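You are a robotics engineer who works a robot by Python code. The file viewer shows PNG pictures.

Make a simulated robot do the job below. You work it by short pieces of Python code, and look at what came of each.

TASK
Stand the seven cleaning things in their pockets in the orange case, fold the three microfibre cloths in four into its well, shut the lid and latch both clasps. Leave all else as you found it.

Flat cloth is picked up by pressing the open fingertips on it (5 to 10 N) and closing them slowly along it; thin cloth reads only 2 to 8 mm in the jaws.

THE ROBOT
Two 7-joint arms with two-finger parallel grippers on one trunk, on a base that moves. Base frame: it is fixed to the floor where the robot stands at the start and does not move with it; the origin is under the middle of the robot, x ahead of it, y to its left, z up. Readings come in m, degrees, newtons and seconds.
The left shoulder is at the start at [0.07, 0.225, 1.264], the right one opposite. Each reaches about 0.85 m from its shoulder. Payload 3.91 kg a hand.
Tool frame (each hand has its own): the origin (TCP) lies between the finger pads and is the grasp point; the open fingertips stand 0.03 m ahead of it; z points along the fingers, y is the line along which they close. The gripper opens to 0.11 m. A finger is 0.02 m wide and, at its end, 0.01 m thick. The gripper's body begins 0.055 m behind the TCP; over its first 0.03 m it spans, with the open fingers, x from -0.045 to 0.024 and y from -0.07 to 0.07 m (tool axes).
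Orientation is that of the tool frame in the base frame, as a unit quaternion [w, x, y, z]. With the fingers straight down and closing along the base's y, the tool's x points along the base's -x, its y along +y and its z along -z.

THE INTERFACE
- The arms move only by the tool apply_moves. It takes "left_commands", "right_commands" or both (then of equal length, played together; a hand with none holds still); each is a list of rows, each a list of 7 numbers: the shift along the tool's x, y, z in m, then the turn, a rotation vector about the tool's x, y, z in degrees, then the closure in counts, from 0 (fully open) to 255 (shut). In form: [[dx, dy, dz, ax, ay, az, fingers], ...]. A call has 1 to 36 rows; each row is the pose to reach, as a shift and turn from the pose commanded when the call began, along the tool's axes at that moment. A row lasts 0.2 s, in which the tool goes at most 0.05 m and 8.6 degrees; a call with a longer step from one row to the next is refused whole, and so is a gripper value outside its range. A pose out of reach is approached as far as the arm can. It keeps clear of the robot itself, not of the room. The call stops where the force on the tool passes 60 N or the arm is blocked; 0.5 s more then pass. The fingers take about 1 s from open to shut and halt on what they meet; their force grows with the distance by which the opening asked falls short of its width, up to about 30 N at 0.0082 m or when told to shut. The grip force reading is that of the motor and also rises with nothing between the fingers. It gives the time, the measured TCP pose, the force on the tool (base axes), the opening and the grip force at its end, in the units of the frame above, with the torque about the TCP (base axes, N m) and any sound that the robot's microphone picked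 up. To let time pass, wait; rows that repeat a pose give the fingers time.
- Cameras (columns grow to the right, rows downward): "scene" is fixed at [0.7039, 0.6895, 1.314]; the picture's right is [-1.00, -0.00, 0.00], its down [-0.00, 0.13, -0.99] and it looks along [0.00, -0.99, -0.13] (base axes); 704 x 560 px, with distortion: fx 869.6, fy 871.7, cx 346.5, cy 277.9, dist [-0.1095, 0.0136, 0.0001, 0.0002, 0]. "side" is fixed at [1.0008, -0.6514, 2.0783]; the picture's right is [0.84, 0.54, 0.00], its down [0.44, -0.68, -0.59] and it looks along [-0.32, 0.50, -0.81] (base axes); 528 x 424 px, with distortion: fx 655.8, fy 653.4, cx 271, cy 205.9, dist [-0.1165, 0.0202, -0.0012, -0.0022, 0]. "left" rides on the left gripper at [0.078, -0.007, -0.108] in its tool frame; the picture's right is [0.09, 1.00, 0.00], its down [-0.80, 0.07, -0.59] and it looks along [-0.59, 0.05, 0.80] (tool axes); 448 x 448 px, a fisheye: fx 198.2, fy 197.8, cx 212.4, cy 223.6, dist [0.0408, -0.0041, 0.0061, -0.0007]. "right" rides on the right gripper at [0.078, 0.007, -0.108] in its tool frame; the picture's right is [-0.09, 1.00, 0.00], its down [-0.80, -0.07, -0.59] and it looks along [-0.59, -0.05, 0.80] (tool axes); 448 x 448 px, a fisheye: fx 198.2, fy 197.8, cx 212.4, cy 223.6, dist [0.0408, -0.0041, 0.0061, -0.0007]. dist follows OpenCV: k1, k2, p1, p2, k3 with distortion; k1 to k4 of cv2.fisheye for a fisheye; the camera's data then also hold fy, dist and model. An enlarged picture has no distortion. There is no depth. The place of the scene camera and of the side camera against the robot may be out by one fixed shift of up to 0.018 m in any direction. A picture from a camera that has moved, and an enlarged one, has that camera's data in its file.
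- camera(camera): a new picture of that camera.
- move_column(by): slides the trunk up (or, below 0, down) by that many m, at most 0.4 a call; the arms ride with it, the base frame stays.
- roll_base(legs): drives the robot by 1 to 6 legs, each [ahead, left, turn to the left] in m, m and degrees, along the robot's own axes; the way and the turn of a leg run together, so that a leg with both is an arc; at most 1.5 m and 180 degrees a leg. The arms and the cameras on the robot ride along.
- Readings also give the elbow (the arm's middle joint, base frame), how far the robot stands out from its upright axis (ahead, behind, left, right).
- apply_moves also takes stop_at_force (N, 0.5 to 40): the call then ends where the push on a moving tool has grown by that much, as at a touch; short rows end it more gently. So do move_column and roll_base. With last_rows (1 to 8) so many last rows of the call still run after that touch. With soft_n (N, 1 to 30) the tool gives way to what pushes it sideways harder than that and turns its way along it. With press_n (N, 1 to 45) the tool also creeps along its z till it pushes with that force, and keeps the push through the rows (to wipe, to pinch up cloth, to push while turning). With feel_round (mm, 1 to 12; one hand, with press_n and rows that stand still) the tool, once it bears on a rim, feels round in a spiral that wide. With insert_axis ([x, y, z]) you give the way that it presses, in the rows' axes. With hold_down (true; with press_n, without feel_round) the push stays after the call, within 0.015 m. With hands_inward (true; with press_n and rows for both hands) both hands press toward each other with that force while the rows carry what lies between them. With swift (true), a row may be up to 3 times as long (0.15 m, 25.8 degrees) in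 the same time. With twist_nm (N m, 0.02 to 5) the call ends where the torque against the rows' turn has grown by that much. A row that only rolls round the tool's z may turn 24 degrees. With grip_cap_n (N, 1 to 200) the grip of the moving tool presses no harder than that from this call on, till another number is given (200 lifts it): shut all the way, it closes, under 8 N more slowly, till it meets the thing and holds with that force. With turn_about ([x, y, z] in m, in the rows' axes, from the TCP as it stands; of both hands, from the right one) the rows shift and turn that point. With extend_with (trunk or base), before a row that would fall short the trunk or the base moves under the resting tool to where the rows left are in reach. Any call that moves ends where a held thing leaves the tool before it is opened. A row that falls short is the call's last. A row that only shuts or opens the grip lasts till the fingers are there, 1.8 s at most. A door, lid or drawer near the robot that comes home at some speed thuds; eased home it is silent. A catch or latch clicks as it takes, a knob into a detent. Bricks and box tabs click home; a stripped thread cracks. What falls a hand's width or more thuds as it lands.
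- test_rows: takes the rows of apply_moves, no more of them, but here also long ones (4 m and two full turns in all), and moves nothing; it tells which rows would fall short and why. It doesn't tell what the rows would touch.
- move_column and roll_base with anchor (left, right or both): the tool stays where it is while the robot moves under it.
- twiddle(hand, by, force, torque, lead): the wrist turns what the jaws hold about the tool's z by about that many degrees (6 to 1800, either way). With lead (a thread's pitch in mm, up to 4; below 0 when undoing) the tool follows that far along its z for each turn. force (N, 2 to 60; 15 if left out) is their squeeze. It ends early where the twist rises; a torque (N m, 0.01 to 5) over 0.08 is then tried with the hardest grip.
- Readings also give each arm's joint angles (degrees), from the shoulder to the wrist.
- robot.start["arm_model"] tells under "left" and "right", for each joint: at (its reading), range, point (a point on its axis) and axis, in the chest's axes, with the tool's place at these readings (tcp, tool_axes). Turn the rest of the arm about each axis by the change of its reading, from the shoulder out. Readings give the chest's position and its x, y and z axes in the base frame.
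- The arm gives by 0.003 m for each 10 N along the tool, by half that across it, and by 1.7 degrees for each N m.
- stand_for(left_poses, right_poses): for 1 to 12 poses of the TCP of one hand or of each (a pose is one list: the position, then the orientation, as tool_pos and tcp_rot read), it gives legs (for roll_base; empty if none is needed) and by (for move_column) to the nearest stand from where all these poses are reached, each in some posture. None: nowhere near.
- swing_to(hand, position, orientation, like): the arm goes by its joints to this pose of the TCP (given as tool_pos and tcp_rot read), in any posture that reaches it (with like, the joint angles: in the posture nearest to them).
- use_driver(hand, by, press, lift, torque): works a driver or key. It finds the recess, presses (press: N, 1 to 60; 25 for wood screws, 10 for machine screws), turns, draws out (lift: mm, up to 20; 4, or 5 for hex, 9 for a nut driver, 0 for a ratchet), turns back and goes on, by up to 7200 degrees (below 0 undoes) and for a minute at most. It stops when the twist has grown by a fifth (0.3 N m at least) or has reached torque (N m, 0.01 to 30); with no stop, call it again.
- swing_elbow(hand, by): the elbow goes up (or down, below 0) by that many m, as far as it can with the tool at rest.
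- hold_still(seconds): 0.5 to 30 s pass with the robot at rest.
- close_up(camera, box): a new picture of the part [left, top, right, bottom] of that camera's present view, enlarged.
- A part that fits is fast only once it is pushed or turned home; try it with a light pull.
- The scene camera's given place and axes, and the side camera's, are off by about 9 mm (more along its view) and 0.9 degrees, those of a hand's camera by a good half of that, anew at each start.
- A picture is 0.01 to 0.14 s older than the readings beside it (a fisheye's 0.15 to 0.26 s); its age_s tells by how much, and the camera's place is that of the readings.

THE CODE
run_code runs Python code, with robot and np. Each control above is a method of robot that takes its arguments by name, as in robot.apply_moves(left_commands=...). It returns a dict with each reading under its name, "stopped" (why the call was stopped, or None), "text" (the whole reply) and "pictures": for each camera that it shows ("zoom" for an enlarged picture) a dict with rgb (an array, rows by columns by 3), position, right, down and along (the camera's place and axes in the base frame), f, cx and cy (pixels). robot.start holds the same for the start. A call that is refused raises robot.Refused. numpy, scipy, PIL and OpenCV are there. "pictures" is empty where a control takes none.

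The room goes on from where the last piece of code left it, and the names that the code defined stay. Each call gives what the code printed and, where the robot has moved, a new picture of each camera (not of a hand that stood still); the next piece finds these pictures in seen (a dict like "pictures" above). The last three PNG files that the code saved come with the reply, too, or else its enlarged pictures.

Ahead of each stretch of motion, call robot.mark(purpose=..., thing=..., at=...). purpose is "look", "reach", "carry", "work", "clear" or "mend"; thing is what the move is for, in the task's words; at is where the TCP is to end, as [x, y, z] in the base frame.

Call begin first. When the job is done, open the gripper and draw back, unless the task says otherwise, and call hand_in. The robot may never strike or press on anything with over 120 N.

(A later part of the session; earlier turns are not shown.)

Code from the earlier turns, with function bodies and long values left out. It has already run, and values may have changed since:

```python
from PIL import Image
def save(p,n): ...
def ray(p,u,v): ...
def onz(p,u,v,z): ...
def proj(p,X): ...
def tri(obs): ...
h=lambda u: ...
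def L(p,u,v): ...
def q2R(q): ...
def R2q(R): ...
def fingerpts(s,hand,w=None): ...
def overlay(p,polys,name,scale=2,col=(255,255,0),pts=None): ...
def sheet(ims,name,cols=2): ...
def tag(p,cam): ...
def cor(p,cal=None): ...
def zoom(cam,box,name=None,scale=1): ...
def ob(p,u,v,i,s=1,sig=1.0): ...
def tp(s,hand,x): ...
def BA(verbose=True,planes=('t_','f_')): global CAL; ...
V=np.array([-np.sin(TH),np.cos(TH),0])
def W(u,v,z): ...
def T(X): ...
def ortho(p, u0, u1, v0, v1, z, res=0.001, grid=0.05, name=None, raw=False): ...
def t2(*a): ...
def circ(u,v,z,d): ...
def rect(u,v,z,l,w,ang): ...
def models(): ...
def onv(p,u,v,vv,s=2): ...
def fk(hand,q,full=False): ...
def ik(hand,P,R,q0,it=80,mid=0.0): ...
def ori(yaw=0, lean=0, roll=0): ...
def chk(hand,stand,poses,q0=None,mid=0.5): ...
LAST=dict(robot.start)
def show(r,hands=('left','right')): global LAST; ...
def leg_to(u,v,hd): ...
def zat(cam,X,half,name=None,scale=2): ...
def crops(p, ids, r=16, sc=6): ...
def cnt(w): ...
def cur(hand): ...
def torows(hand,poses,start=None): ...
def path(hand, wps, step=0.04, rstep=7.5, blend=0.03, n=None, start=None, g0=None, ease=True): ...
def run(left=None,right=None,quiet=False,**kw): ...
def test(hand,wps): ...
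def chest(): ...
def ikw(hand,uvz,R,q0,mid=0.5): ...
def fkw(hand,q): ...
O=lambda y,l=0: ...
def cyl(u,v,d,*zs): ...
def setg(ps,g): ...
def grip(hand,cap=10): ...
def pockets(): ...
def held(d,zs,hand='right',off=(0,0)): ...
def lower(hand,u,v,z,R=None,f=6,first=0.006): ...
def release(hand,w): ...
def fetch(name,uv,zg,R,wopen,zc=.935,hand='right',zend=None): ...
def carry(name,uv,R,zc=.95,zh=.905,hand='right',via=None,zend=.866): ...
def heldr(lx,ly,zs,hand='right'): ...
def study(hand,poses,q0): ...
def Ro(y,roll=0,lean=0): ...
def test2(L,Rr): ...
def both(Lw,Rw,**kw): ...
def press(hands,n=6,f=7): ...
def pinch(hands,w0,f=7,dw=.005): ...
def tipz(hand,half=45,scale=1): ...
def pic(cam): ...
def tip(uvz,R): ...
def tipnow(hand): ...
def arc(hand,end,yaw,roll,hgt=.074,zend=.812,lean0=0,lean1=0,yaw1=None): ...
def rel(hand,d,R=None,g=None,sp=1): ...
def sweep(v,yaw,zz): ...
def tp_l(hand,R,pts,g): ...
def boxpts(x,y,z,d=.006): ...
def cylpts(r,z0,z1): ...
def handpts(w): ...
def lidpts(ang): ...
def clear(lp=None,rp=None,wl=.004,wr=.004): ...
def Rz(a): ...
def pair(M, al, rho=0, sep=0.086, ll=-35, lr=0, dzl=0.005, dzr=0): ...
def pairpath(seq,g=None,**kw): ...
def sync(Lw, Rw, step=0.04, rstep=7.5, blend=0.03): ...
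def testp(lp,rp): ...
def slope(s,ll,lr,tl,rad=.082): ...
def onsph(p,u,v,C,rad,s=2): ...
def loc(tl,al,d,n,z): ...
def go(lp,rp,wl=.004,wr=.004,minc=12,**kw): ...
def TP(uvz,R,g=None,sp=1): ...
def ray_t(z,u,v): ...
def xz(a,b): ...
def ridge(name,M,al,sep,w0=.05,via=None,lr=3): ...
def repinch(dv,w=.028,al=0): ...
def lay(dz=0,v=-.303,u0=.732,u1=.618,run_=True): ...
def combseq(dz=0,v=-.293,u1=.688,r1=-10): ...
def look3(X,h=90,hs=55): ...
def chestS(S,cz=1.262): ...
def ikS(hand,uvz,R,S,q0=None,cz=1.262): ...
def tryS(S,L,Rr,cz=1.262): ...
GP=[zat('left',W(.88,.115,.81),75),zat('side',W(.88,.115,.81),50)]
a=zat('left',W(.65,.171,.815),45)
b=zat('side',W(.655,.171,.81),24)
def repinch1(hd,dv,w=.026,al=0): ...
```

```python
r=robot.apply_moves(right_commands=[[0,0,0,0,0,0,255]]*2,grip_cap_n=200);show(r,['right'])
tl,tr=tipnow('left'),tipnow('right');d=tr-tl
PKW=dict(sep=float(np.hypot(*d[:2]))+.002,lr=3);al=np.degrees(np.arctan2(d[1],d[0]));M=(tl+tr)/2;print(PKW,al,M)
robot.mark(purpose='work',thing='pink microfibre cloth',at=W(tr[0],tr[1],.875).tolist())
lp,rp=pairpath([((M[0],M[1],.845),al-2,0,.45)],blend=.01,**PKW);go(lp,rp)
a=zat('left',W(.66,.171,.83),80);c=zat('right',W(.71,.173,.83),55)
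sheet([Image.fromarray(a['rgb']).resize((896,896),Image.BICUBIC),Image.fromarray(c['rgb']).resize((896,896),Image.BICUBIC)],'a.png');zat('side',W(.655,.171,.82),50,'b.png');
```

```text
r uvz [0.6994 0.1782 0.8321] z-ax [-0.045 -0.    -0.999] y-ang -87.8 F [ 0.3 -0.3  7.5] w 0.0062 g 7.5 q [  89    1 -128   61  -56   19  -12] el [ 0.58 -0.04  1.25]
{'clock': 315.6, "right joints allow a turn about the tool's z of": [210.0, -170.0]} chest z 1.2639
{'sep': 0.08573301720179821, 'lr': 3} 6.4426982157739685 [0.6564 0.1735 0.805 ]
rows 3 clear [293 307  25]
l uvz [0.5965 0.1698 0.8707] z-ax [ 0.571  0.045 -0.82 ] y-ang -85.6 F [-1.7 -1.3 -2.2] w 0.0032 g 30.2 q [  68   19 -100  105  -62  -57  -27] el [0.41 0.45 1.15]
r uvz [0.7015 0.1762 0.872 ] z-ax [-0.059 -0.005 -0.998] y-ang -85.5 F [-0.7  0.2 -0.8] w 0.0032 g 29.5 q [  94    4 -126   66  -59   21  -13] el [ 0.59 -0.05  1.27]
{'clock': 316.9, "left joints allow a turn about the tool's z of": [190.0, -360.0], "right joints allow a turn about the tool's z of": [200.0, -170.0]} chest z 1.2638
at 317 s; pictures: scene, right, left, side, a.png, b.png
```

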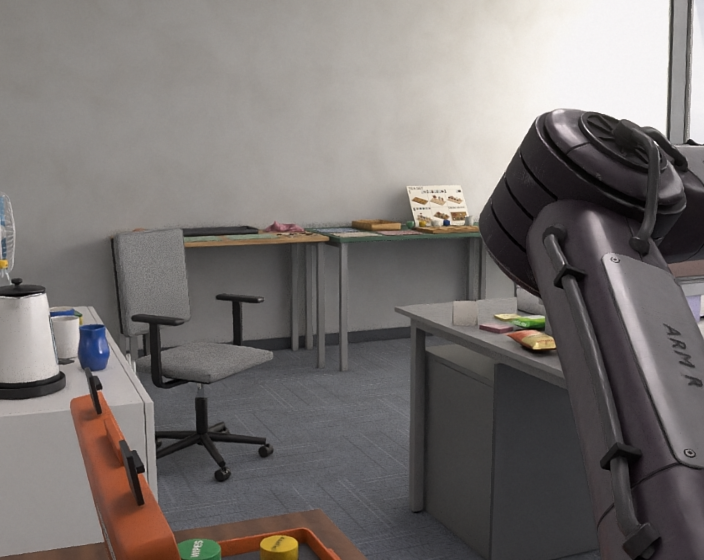

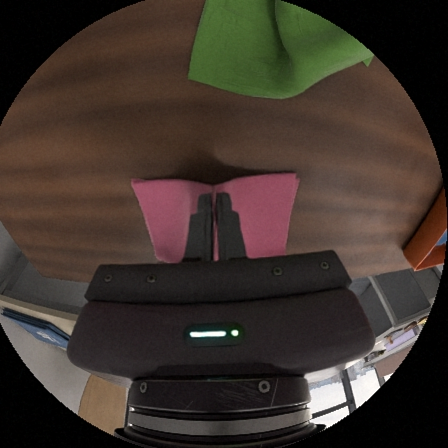

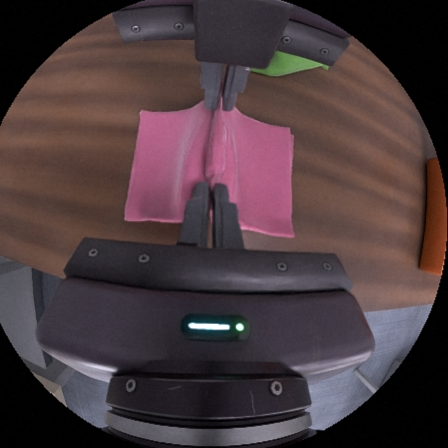

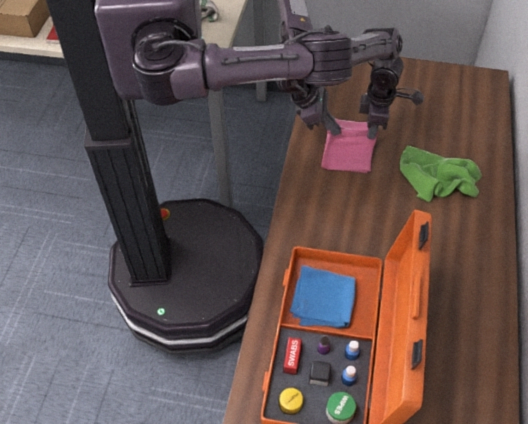

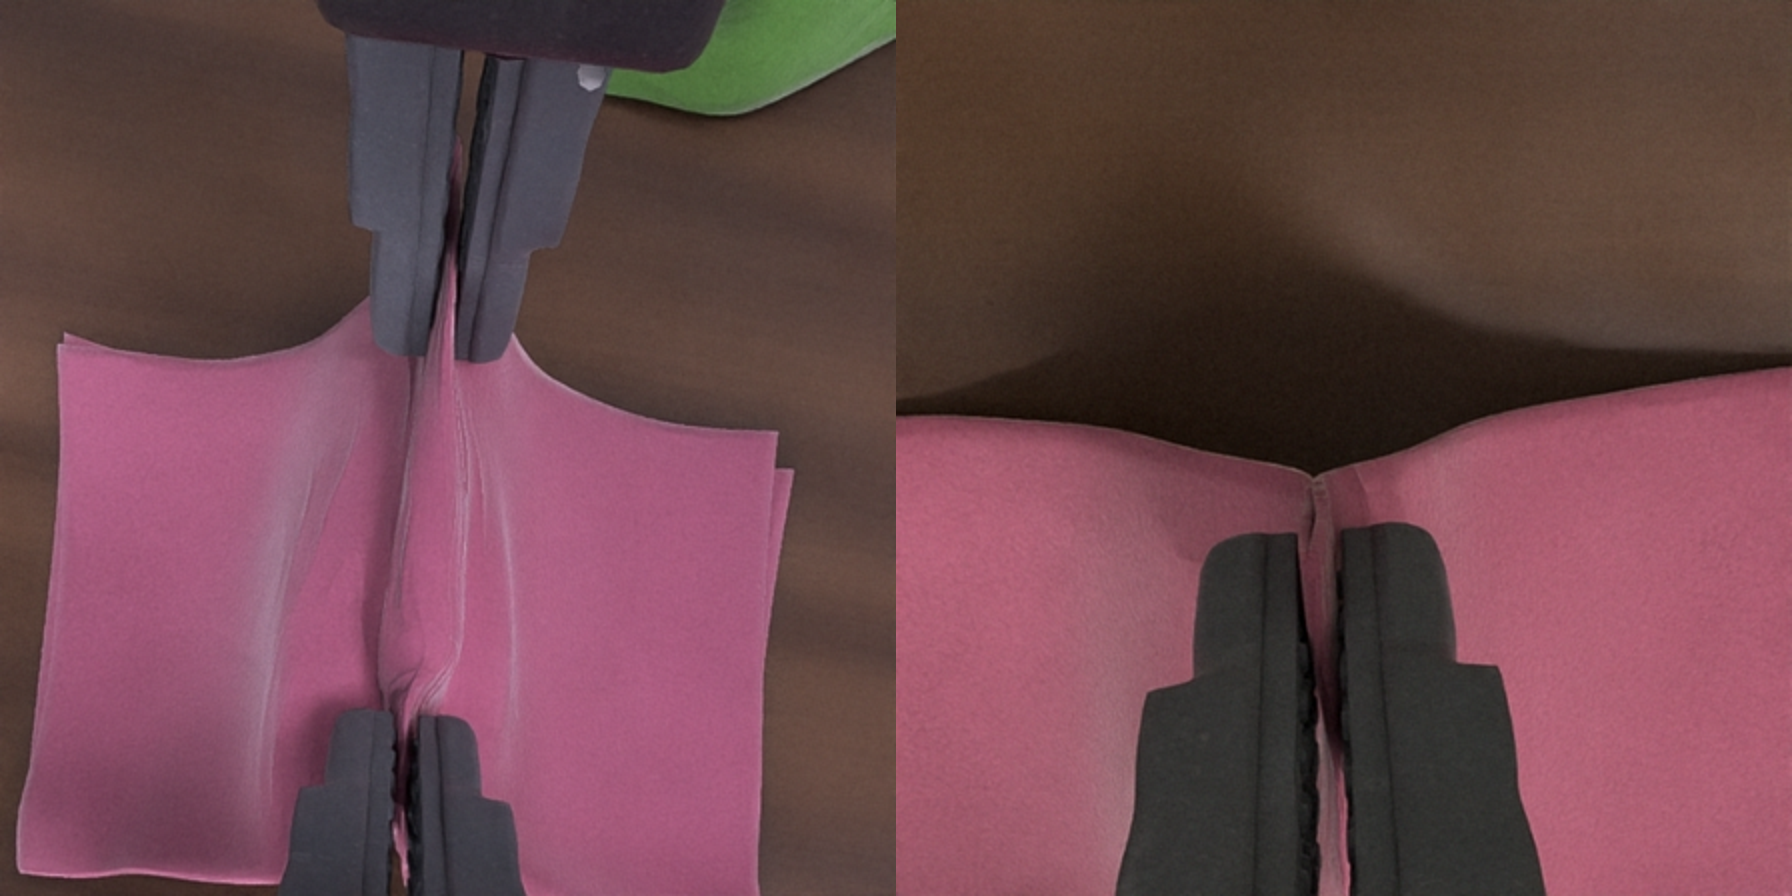

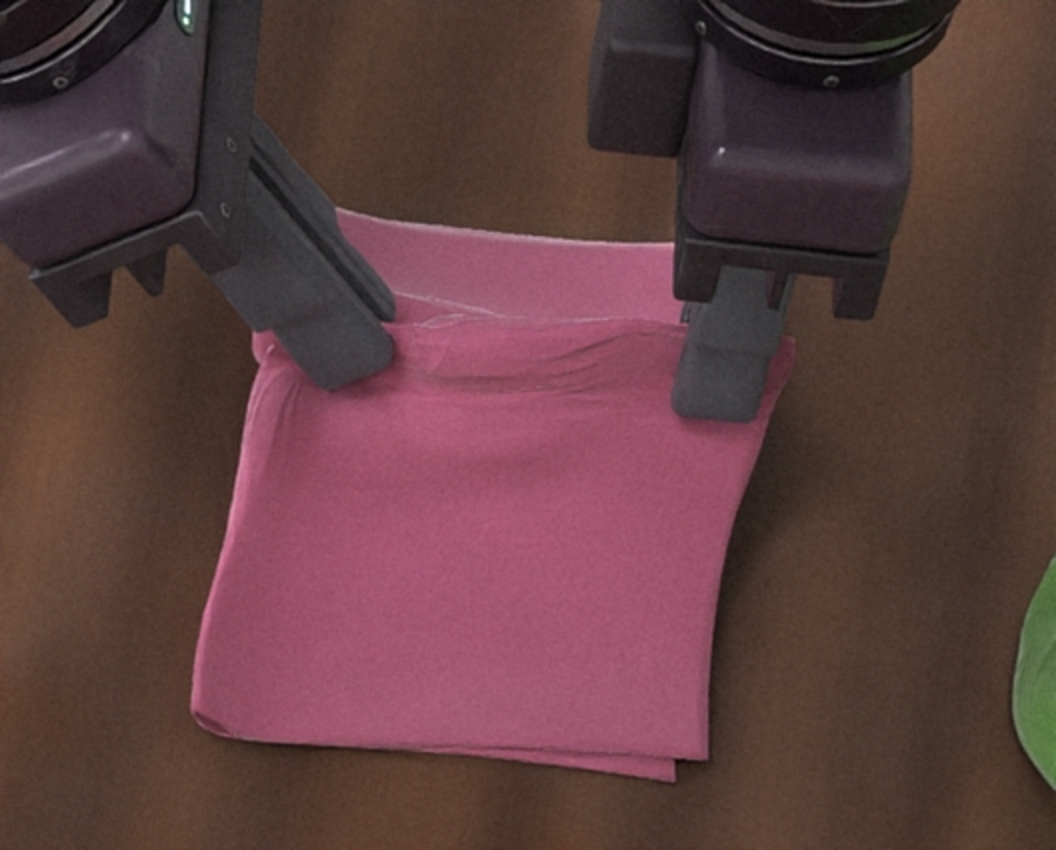

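```python
PKW=dict(sep=.087,lr=3)
robot.mark(purpose='carry',thing='pink microfibre cloth',at=W(.49,-.337,.96).tolist())
seq=[((.655,.172,.915),0,0,.6),((.60,.14,.945),-25,-3,.8),((.42,.045,.93),-74.8,-22,.8)]
lp,rp=pairpath(seq,blend=.025,**PKW);go(lp,rp)
leg=leg_to(.255,-.20,0);print(leg)
r=robot.roll_base(legs=[leg]);show(r)
x,y,hd=LAST['robot x, y, heading'];print(T([x,y,0]),hd-22,tipnow('left'),tipnow('right'))
look3((.52,-.29,.87));
```

```text
rows 15 clear [300 212  22]
l uvz [0.4131 0.1048 0.958 ] z-ax [-0.149 -0.631 -0.761] y-ang -164.4 F [ 0.1 -3.  -2.7] w 0.0032 g 29.6 q [ 72  40 -94 129 -52   2 -90] el [0.35 0.54 1.19]
r uvz [0.4412 0.0045 0.9574] z-ax [-0.376 -0.048 -0.925] y-ang -164.9 F [-0.3 -0.1  0.5] w 0.0028 g 30.1 q [ 102   43 -116  134  -69   16   89] el [ 0.57 -0.25  1.3 ]
{'clock': 320.4, "left joints allow a turn about the tool's z of": [90.0, -270.0], "right joints allow a turn about the tool's z of": [80.0, -260.0]} chest z 1.2631
[0.05134443852361013, -0.28110003737158223, -15.200000000000003]
l uvz [ 0.5032 -0.2373  0.9583] z-ax [-0.307 -0.568 -0.764] y-ang -179.7 F [-2.8 -2.6 -2.5] w 0.0032 g 29.9 q [ 72  40 -94 129 -52   2 -90] el [0.56 0.2  1.19]
r uvz [ 0.5043 -0.3414  0.9572] z-ax [-0.376  0.051 -0.925] y-ang -179.9 F [-0.2  0.1 -1.2] w 0.0028 g 29.6 q [ 102   43 -116  134  -69   16   88] el [ 0.56 -0.62  1.3 ]
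{'clock': 323.1} chest z 1.2631
[ 0.2592 -0.2029  0.    ] 0.3000000000000007 [ 0.494  -0.2543  0.9354] [ 0.4931 -0.3399  0.9294]
at 324 s; pictures: scene, right, left, side, a.png, b.png
```

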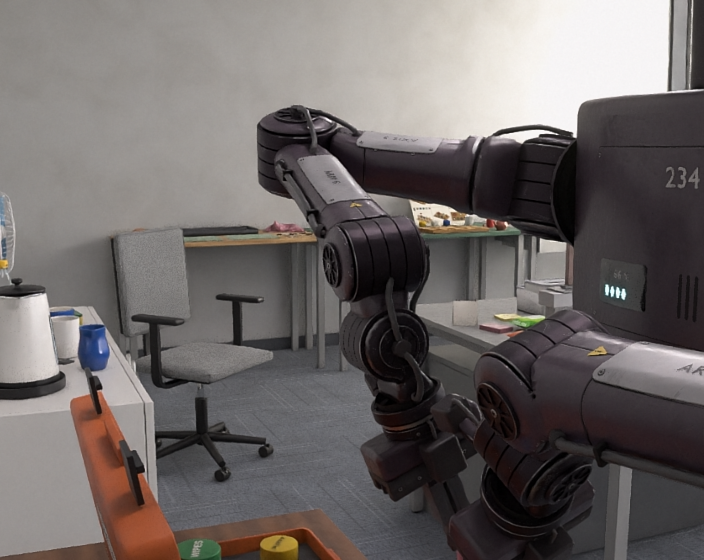

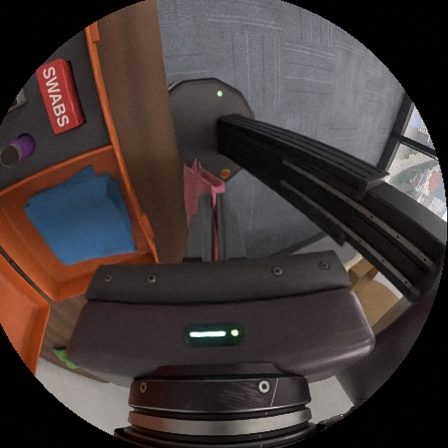

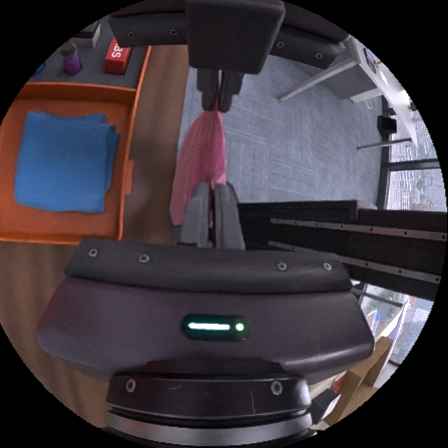

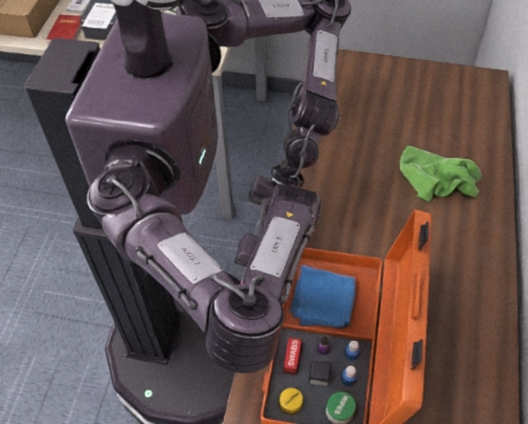

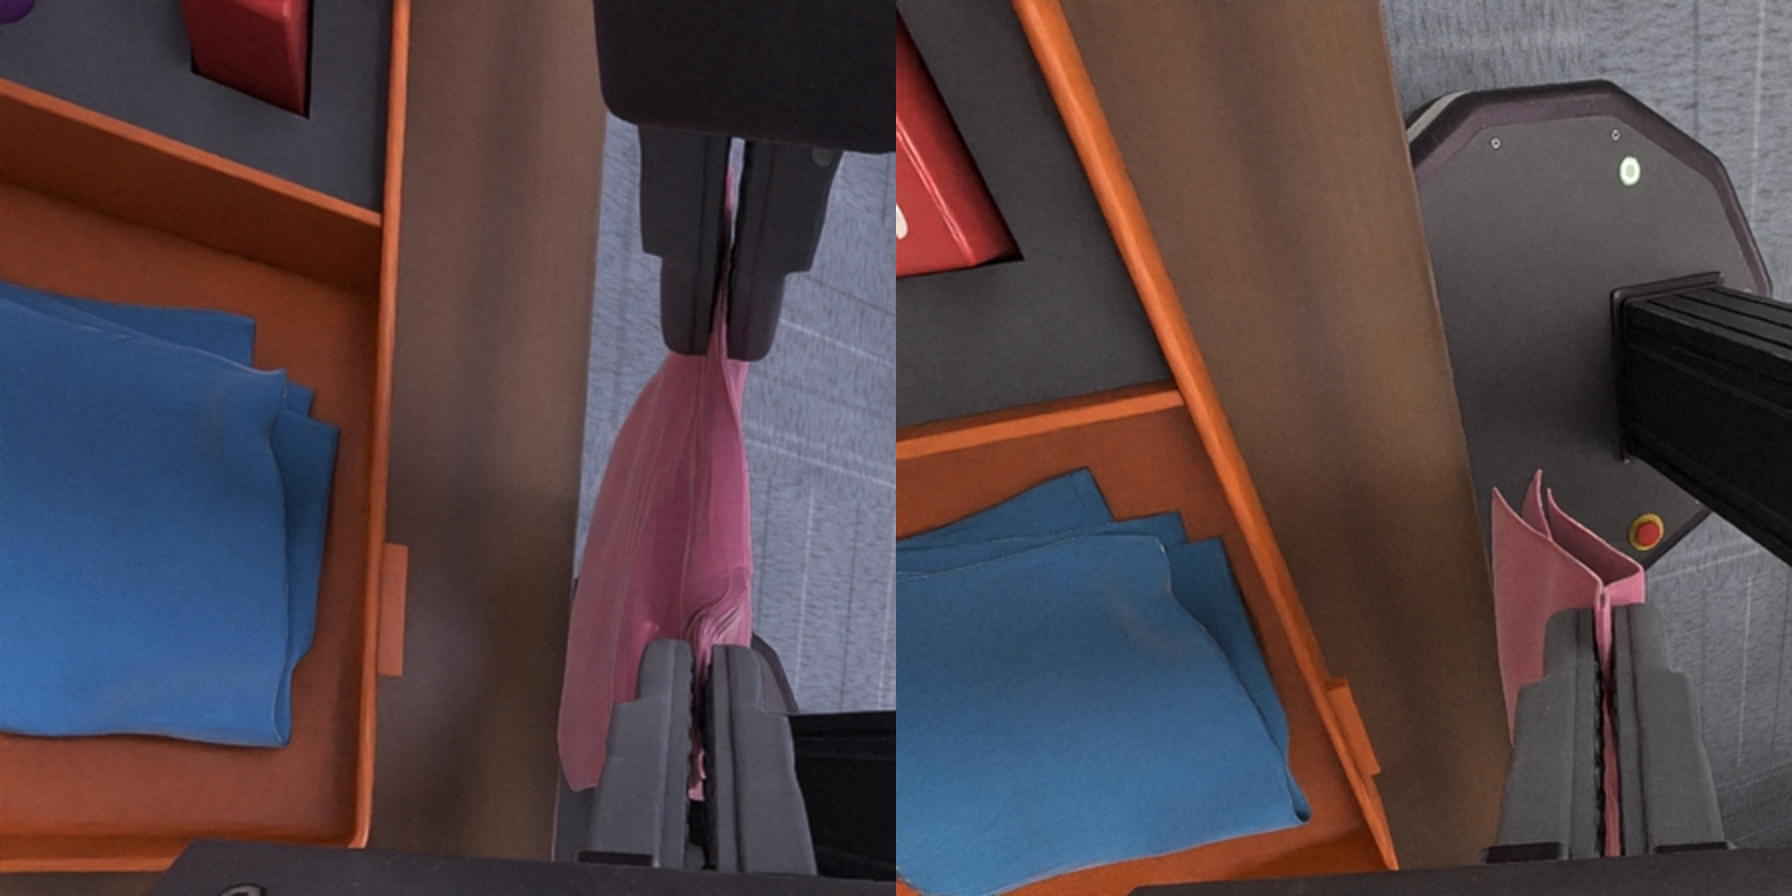

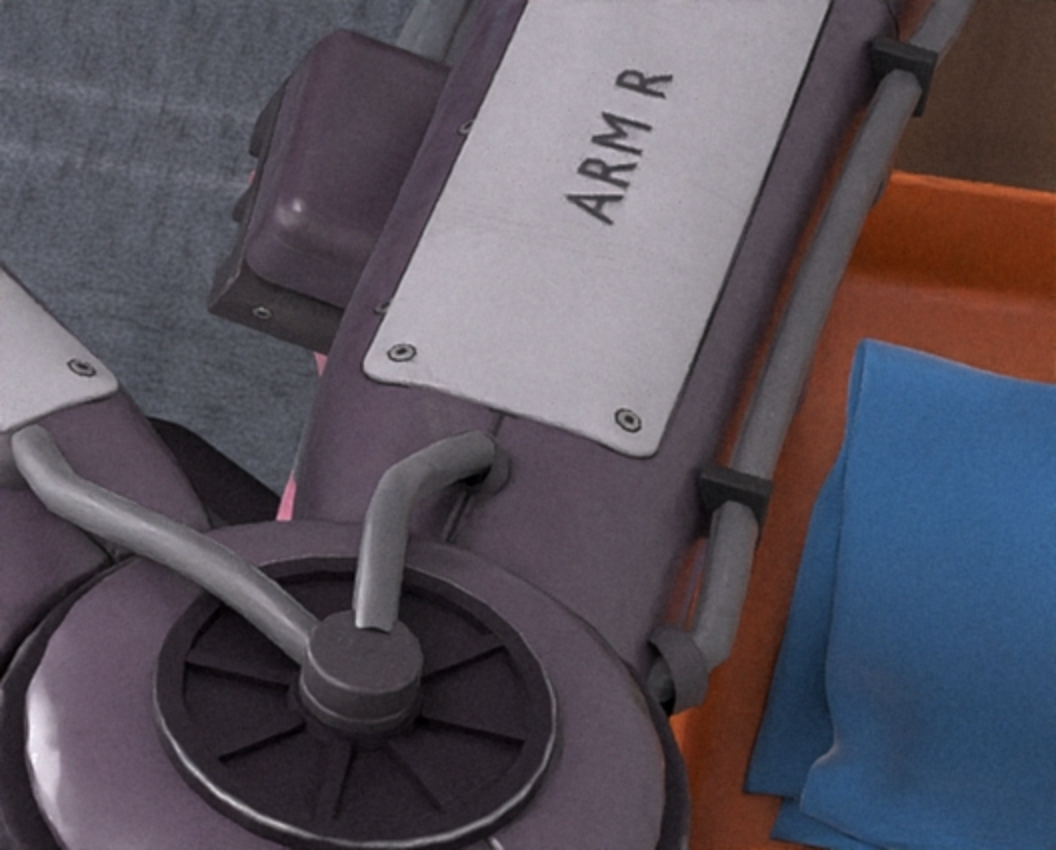

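```python
sheet([ortho(pic(c_),.52,.80,-.44,-.16,.851,res=.0005,grid=.02) for c_ in('left','right','side')],'a.png',3)
def combin(dz,v=-.295,u1=.686,run_=True):
    seq=[((.52,v,.915),-90,-20,.5),((.585,v,.897+dz*.3),-90,-14,.6),((.615,v,.862+dz*.5),-90,-14,.6),((.64,v,.828+dz),-90,-12,.5),((u1,v,.823+dz),-90,-5,.35)]
    lp,rp=pairpath(seq,blend=.012,**PKW);print(clear(lp,rp).min(1))
    if run_: go(lp,rp,minc=10)
combin(.012,run_=False)
```

```text
[15 35 27]
at 324 s; pictures: a.png
```

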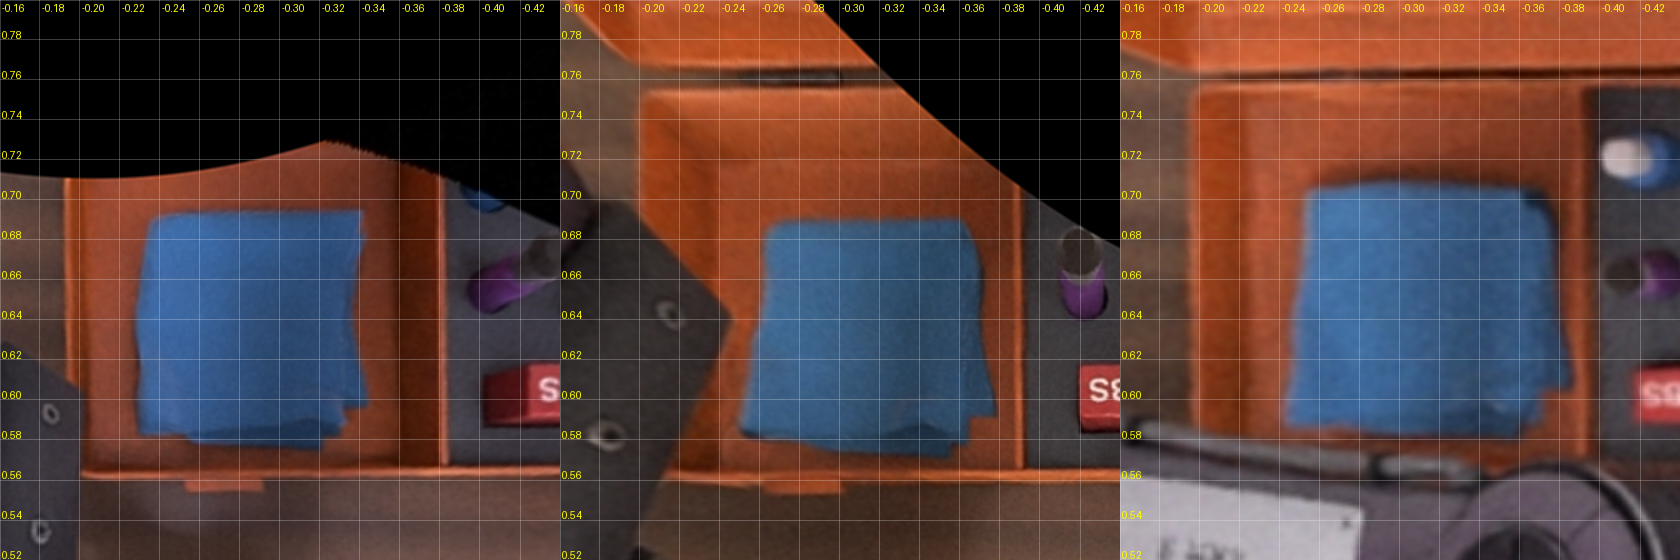

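```python
robot.mark(purpose='carry',thing='pink microfibre cloth',at=W(.689,-.338,.865).tolist())
combin(.012,v=-.293)
look3((.635,-.29,.825),90,55);
```

```text
[15 35 27]
rows 12 clear [15 35 27]
l uvz [ 0.6884 -0.231   0.8647] z-ax [-0.077 -0.577 -0.813] y-ang 179.9 F [-1.8 -3.4 -0.6] w 0.0032 g 30.0 q [  71   32  -99   95  -44    4 -120] el [0.58 0.16 1.17]
r uvz [ 0.6888 -0.3367  0.8651] z-ax [-0.087  0.047 -0.995] y-ang -179.9 F [-0.   0.2 -0.6] w 0.0028 g 30.5 q [  95   31 -122  101  -59    4   68] el [ 0.59 -0.57  1.27]
{'clock': 326.8, "left joints allow a turn about the tool's z of": [80.0, -310.0], "right joints allow a turn about the tool's z of": [110.0, -250.0]} chest z 1.2623
at 327 s; pictures: scene, right, left, side, a.png, b.png
```

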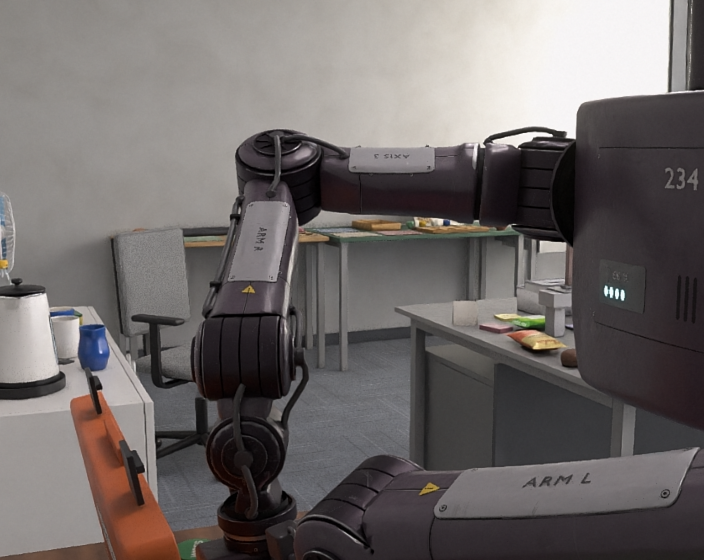

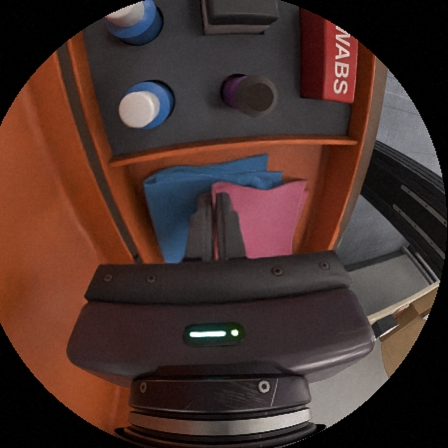

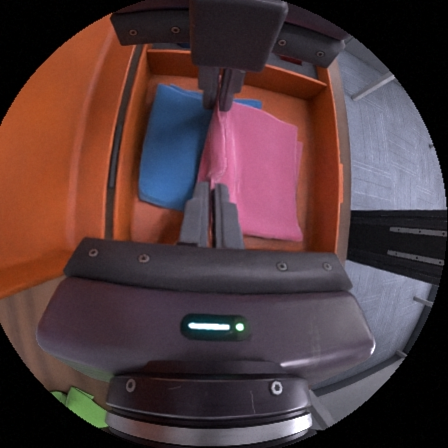

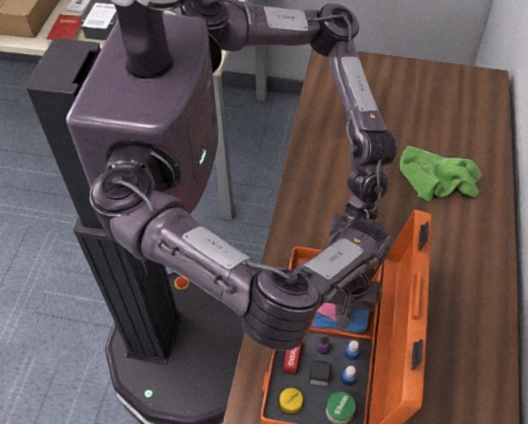

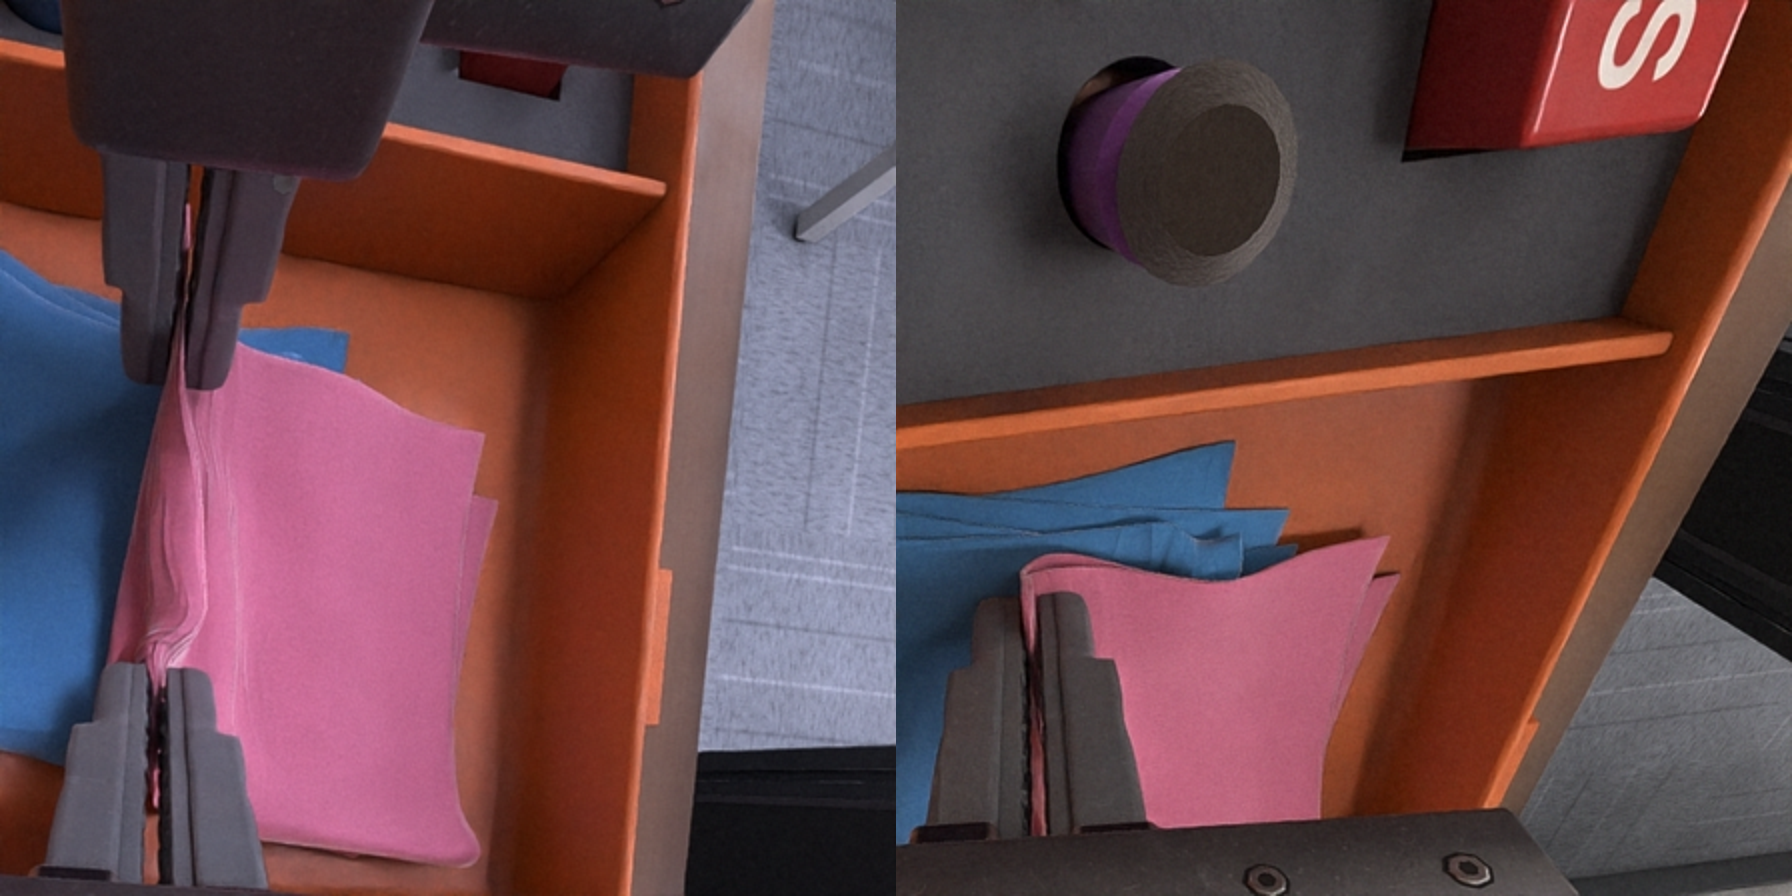

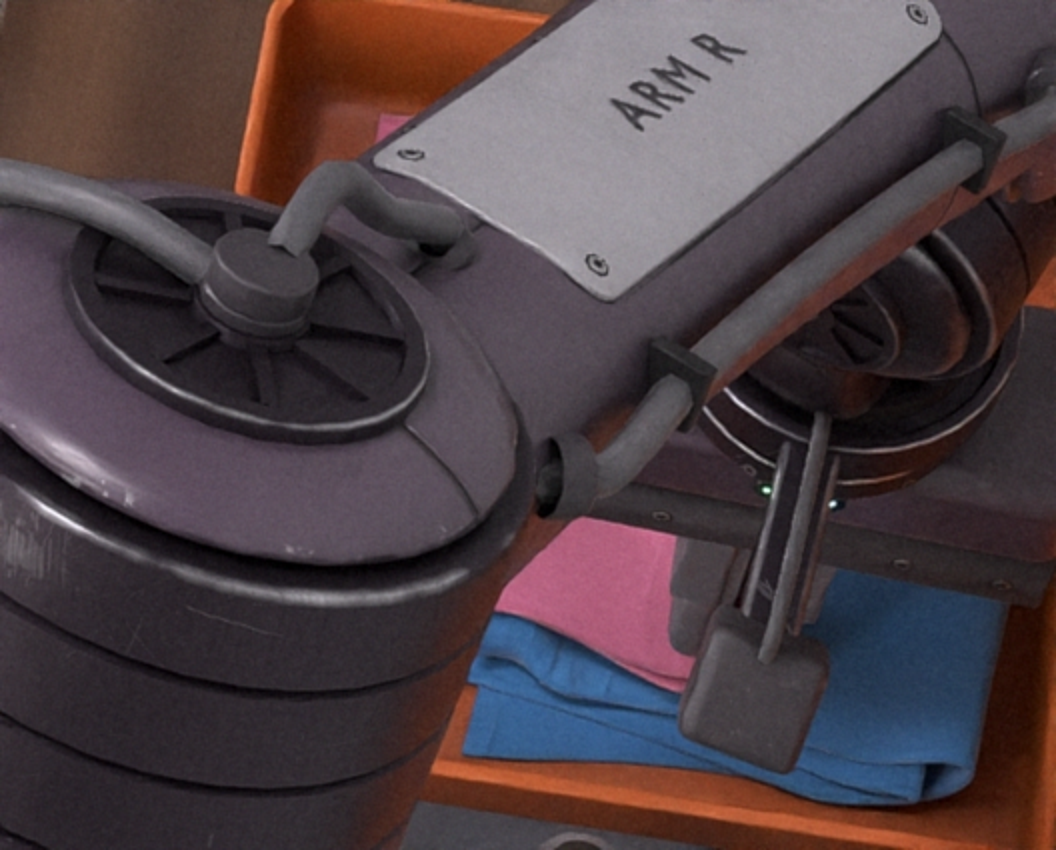

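```python
a=zat('left',W(.63,-.225,.815),42);c=zat('right',W(.635,-.345,.82),48)
sheet([Image.fromarray(a['rgb']).resize((800,800),Image.BICUBIC),Image.fromarray(c['rgb']).resize((800,800),Image.BICUBIC)],'a.png')
sheet([ortho(pic(c_),.54,.78,-.42,-.18,.815,res=.0004,grid=.02) for c_ in('left','right')],'b.png')
```

```text
at 327 s; pictures: a.png, b.png
```

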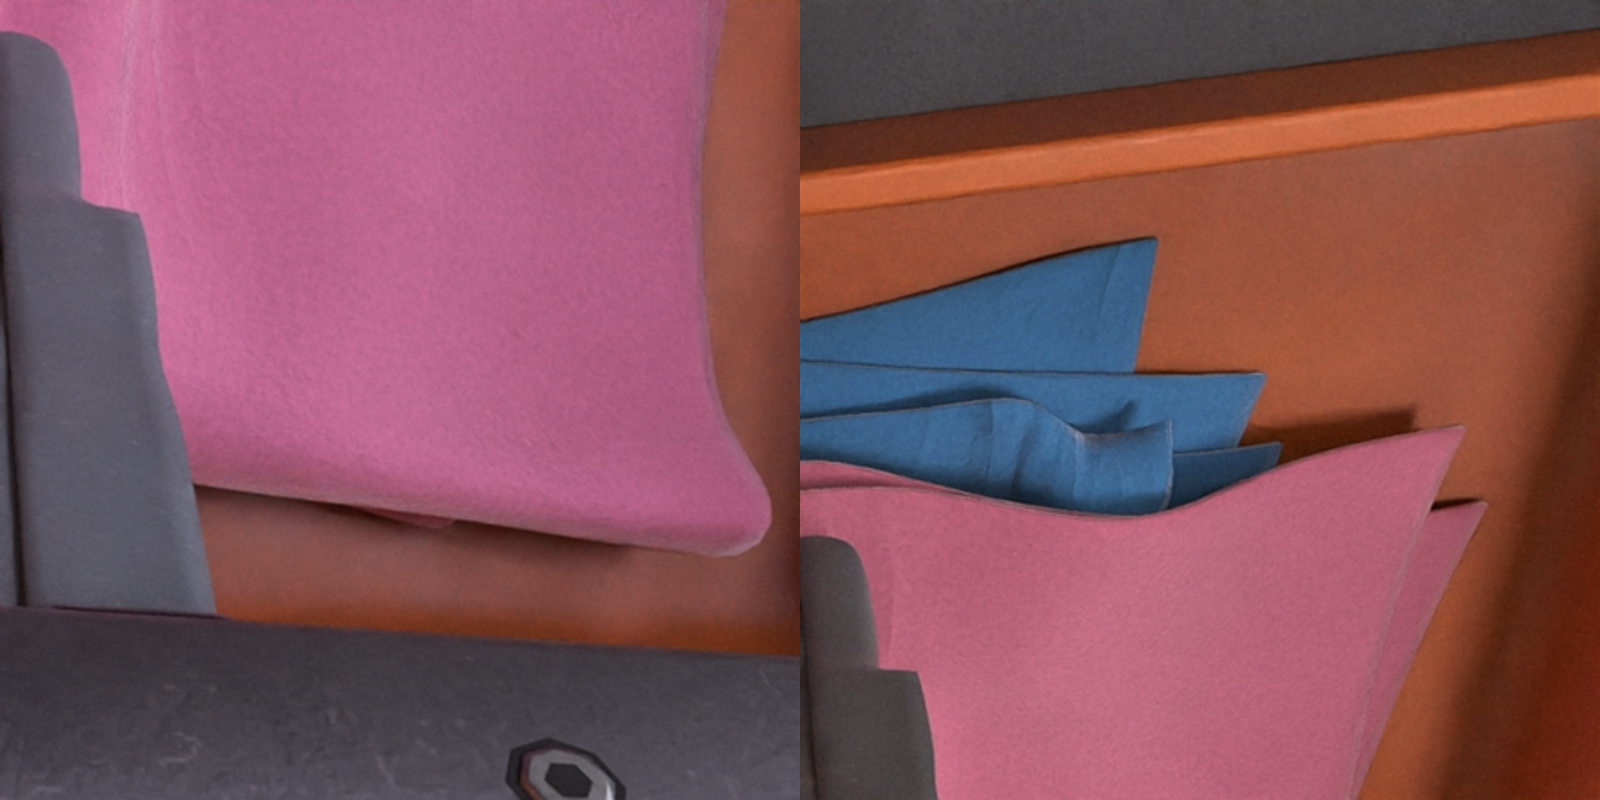

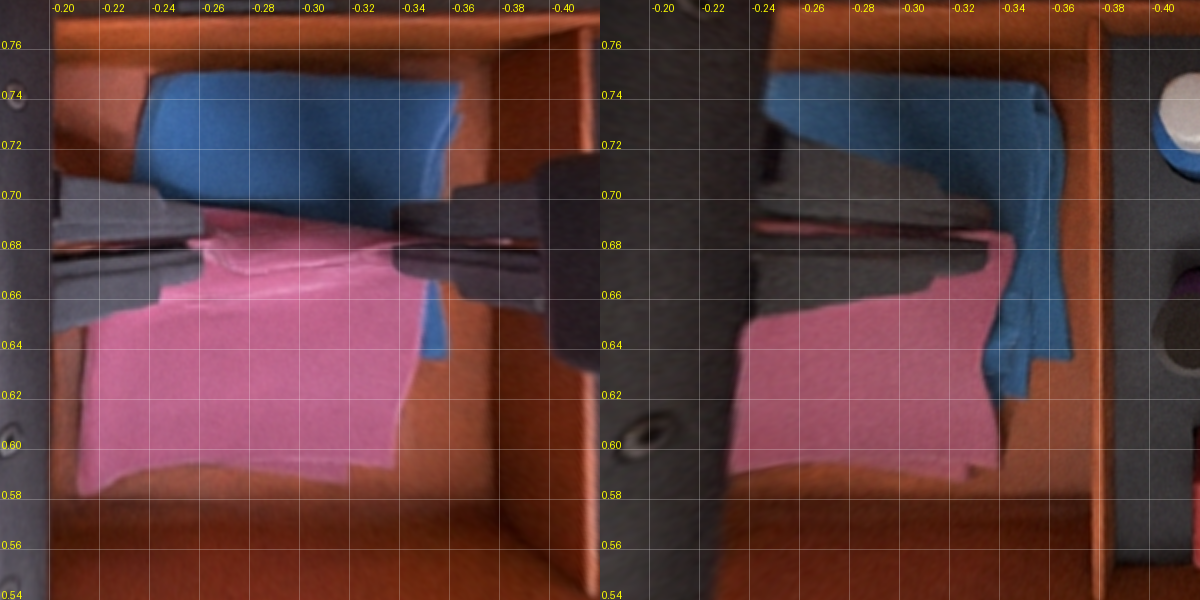

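```python
def enh(p,sz=800,gam=.7):
    a=p['rgb'].astype(float)/255;return Image.fromarray((255*a**gam).astype(np.uint8)).resize((sz,int(sz*a.shape[0]/a.shape[1])),Image.BICUBIC)
a=zat('left',W(.635,-.212,.812),18);b=zat('left',W(.69,-.29,.83),50);c=zat('right',W(.67,-.342,.828),22);d=zat('side',W(.66,-.345,.825),20)
sheet([enh(a),enh(b),enh(c),enh(d)],'a.png')
```

```text
at 327 s; pictures: a.png
```

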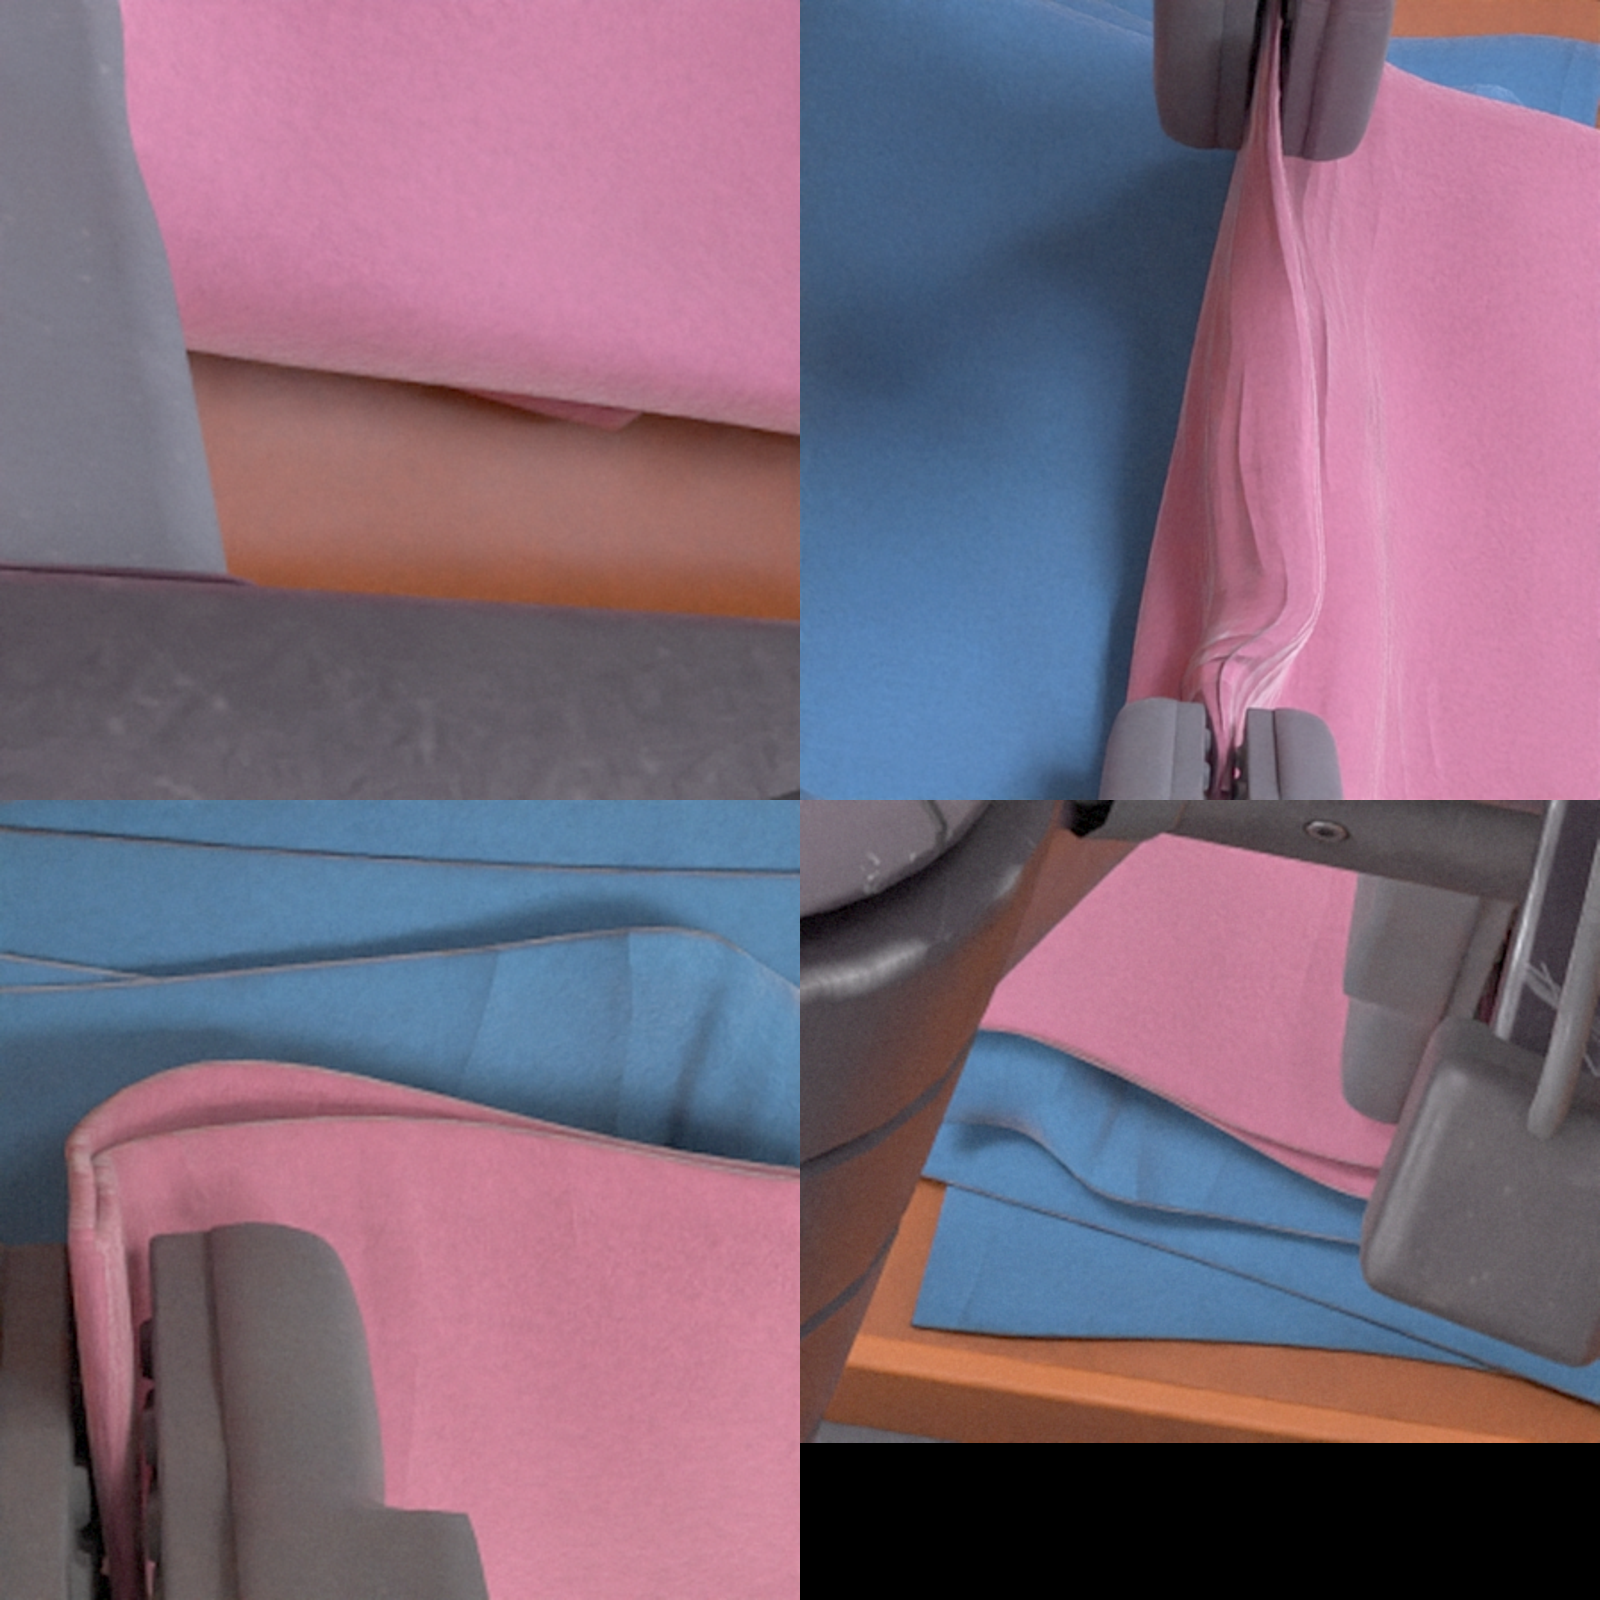

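```python
for M,al,rho in[((.70,-.300,.832),-99,5),((.70,-.300,.832),-99,8),((.70,-.303,.832),-100,10),((.703,-.303,.831),-100,12),((.70,-.303,.832),-102,12)]:
    lp,rp=pairpath([(M,al,rho,.35)],blend=.01,**PKW)
    print(M,al,rho,clear(lp,rp).min(1),clear(lp[-1:],rp[-1:],.026,.026).T,T(lp[-1][0]+.03*lp[-1][1][:,2]))
```

```text
(0.7, -0.3, 0.832) -99 5 [ 1 30 27] [[ 1 28 28]] [ 0.7068 -0.257   0.837 ]
(0.7, -0.3, 0.832) -99 8 [ 2 30 27] [[ 2 28 28]] [ 0.7068 -0.257   0.837 ]
(0.7, -0.303, 0.832) -100 10 [ 2 27 27] [[ 2 25 28]] [ 0.7076 -0.2602  0.837 ]
(0.703, -0.303, 0.831) -100 12 [ 1 27 27] [[ 3 25 28]] [ 0.7106 -0.2602  0.836 ]
(0.7, -0.303, 0.832) -102 12 [ 2 27 27] [[ 2 25 28]] [ 0.709  -0.2605  0.837 ]
at 327 s; pictures: none, as the robot has not moved
```

```python
p=zat('side',W(.88,.115,.81),48)
enh(p,1400,.9).save('a.png')
sheet([ortho(p,.75,1.01,-.01,.24,.803,res=.00035,grid=.02),ortho(GP[0],.75,1.01,-.01,.24,.803,res=.00035,grid=.02)],'b.png')
enh(GP[0],1000,.9).save('c.png')
```

```text
at 327 s; pictures: a.png, b.png, c.png
```

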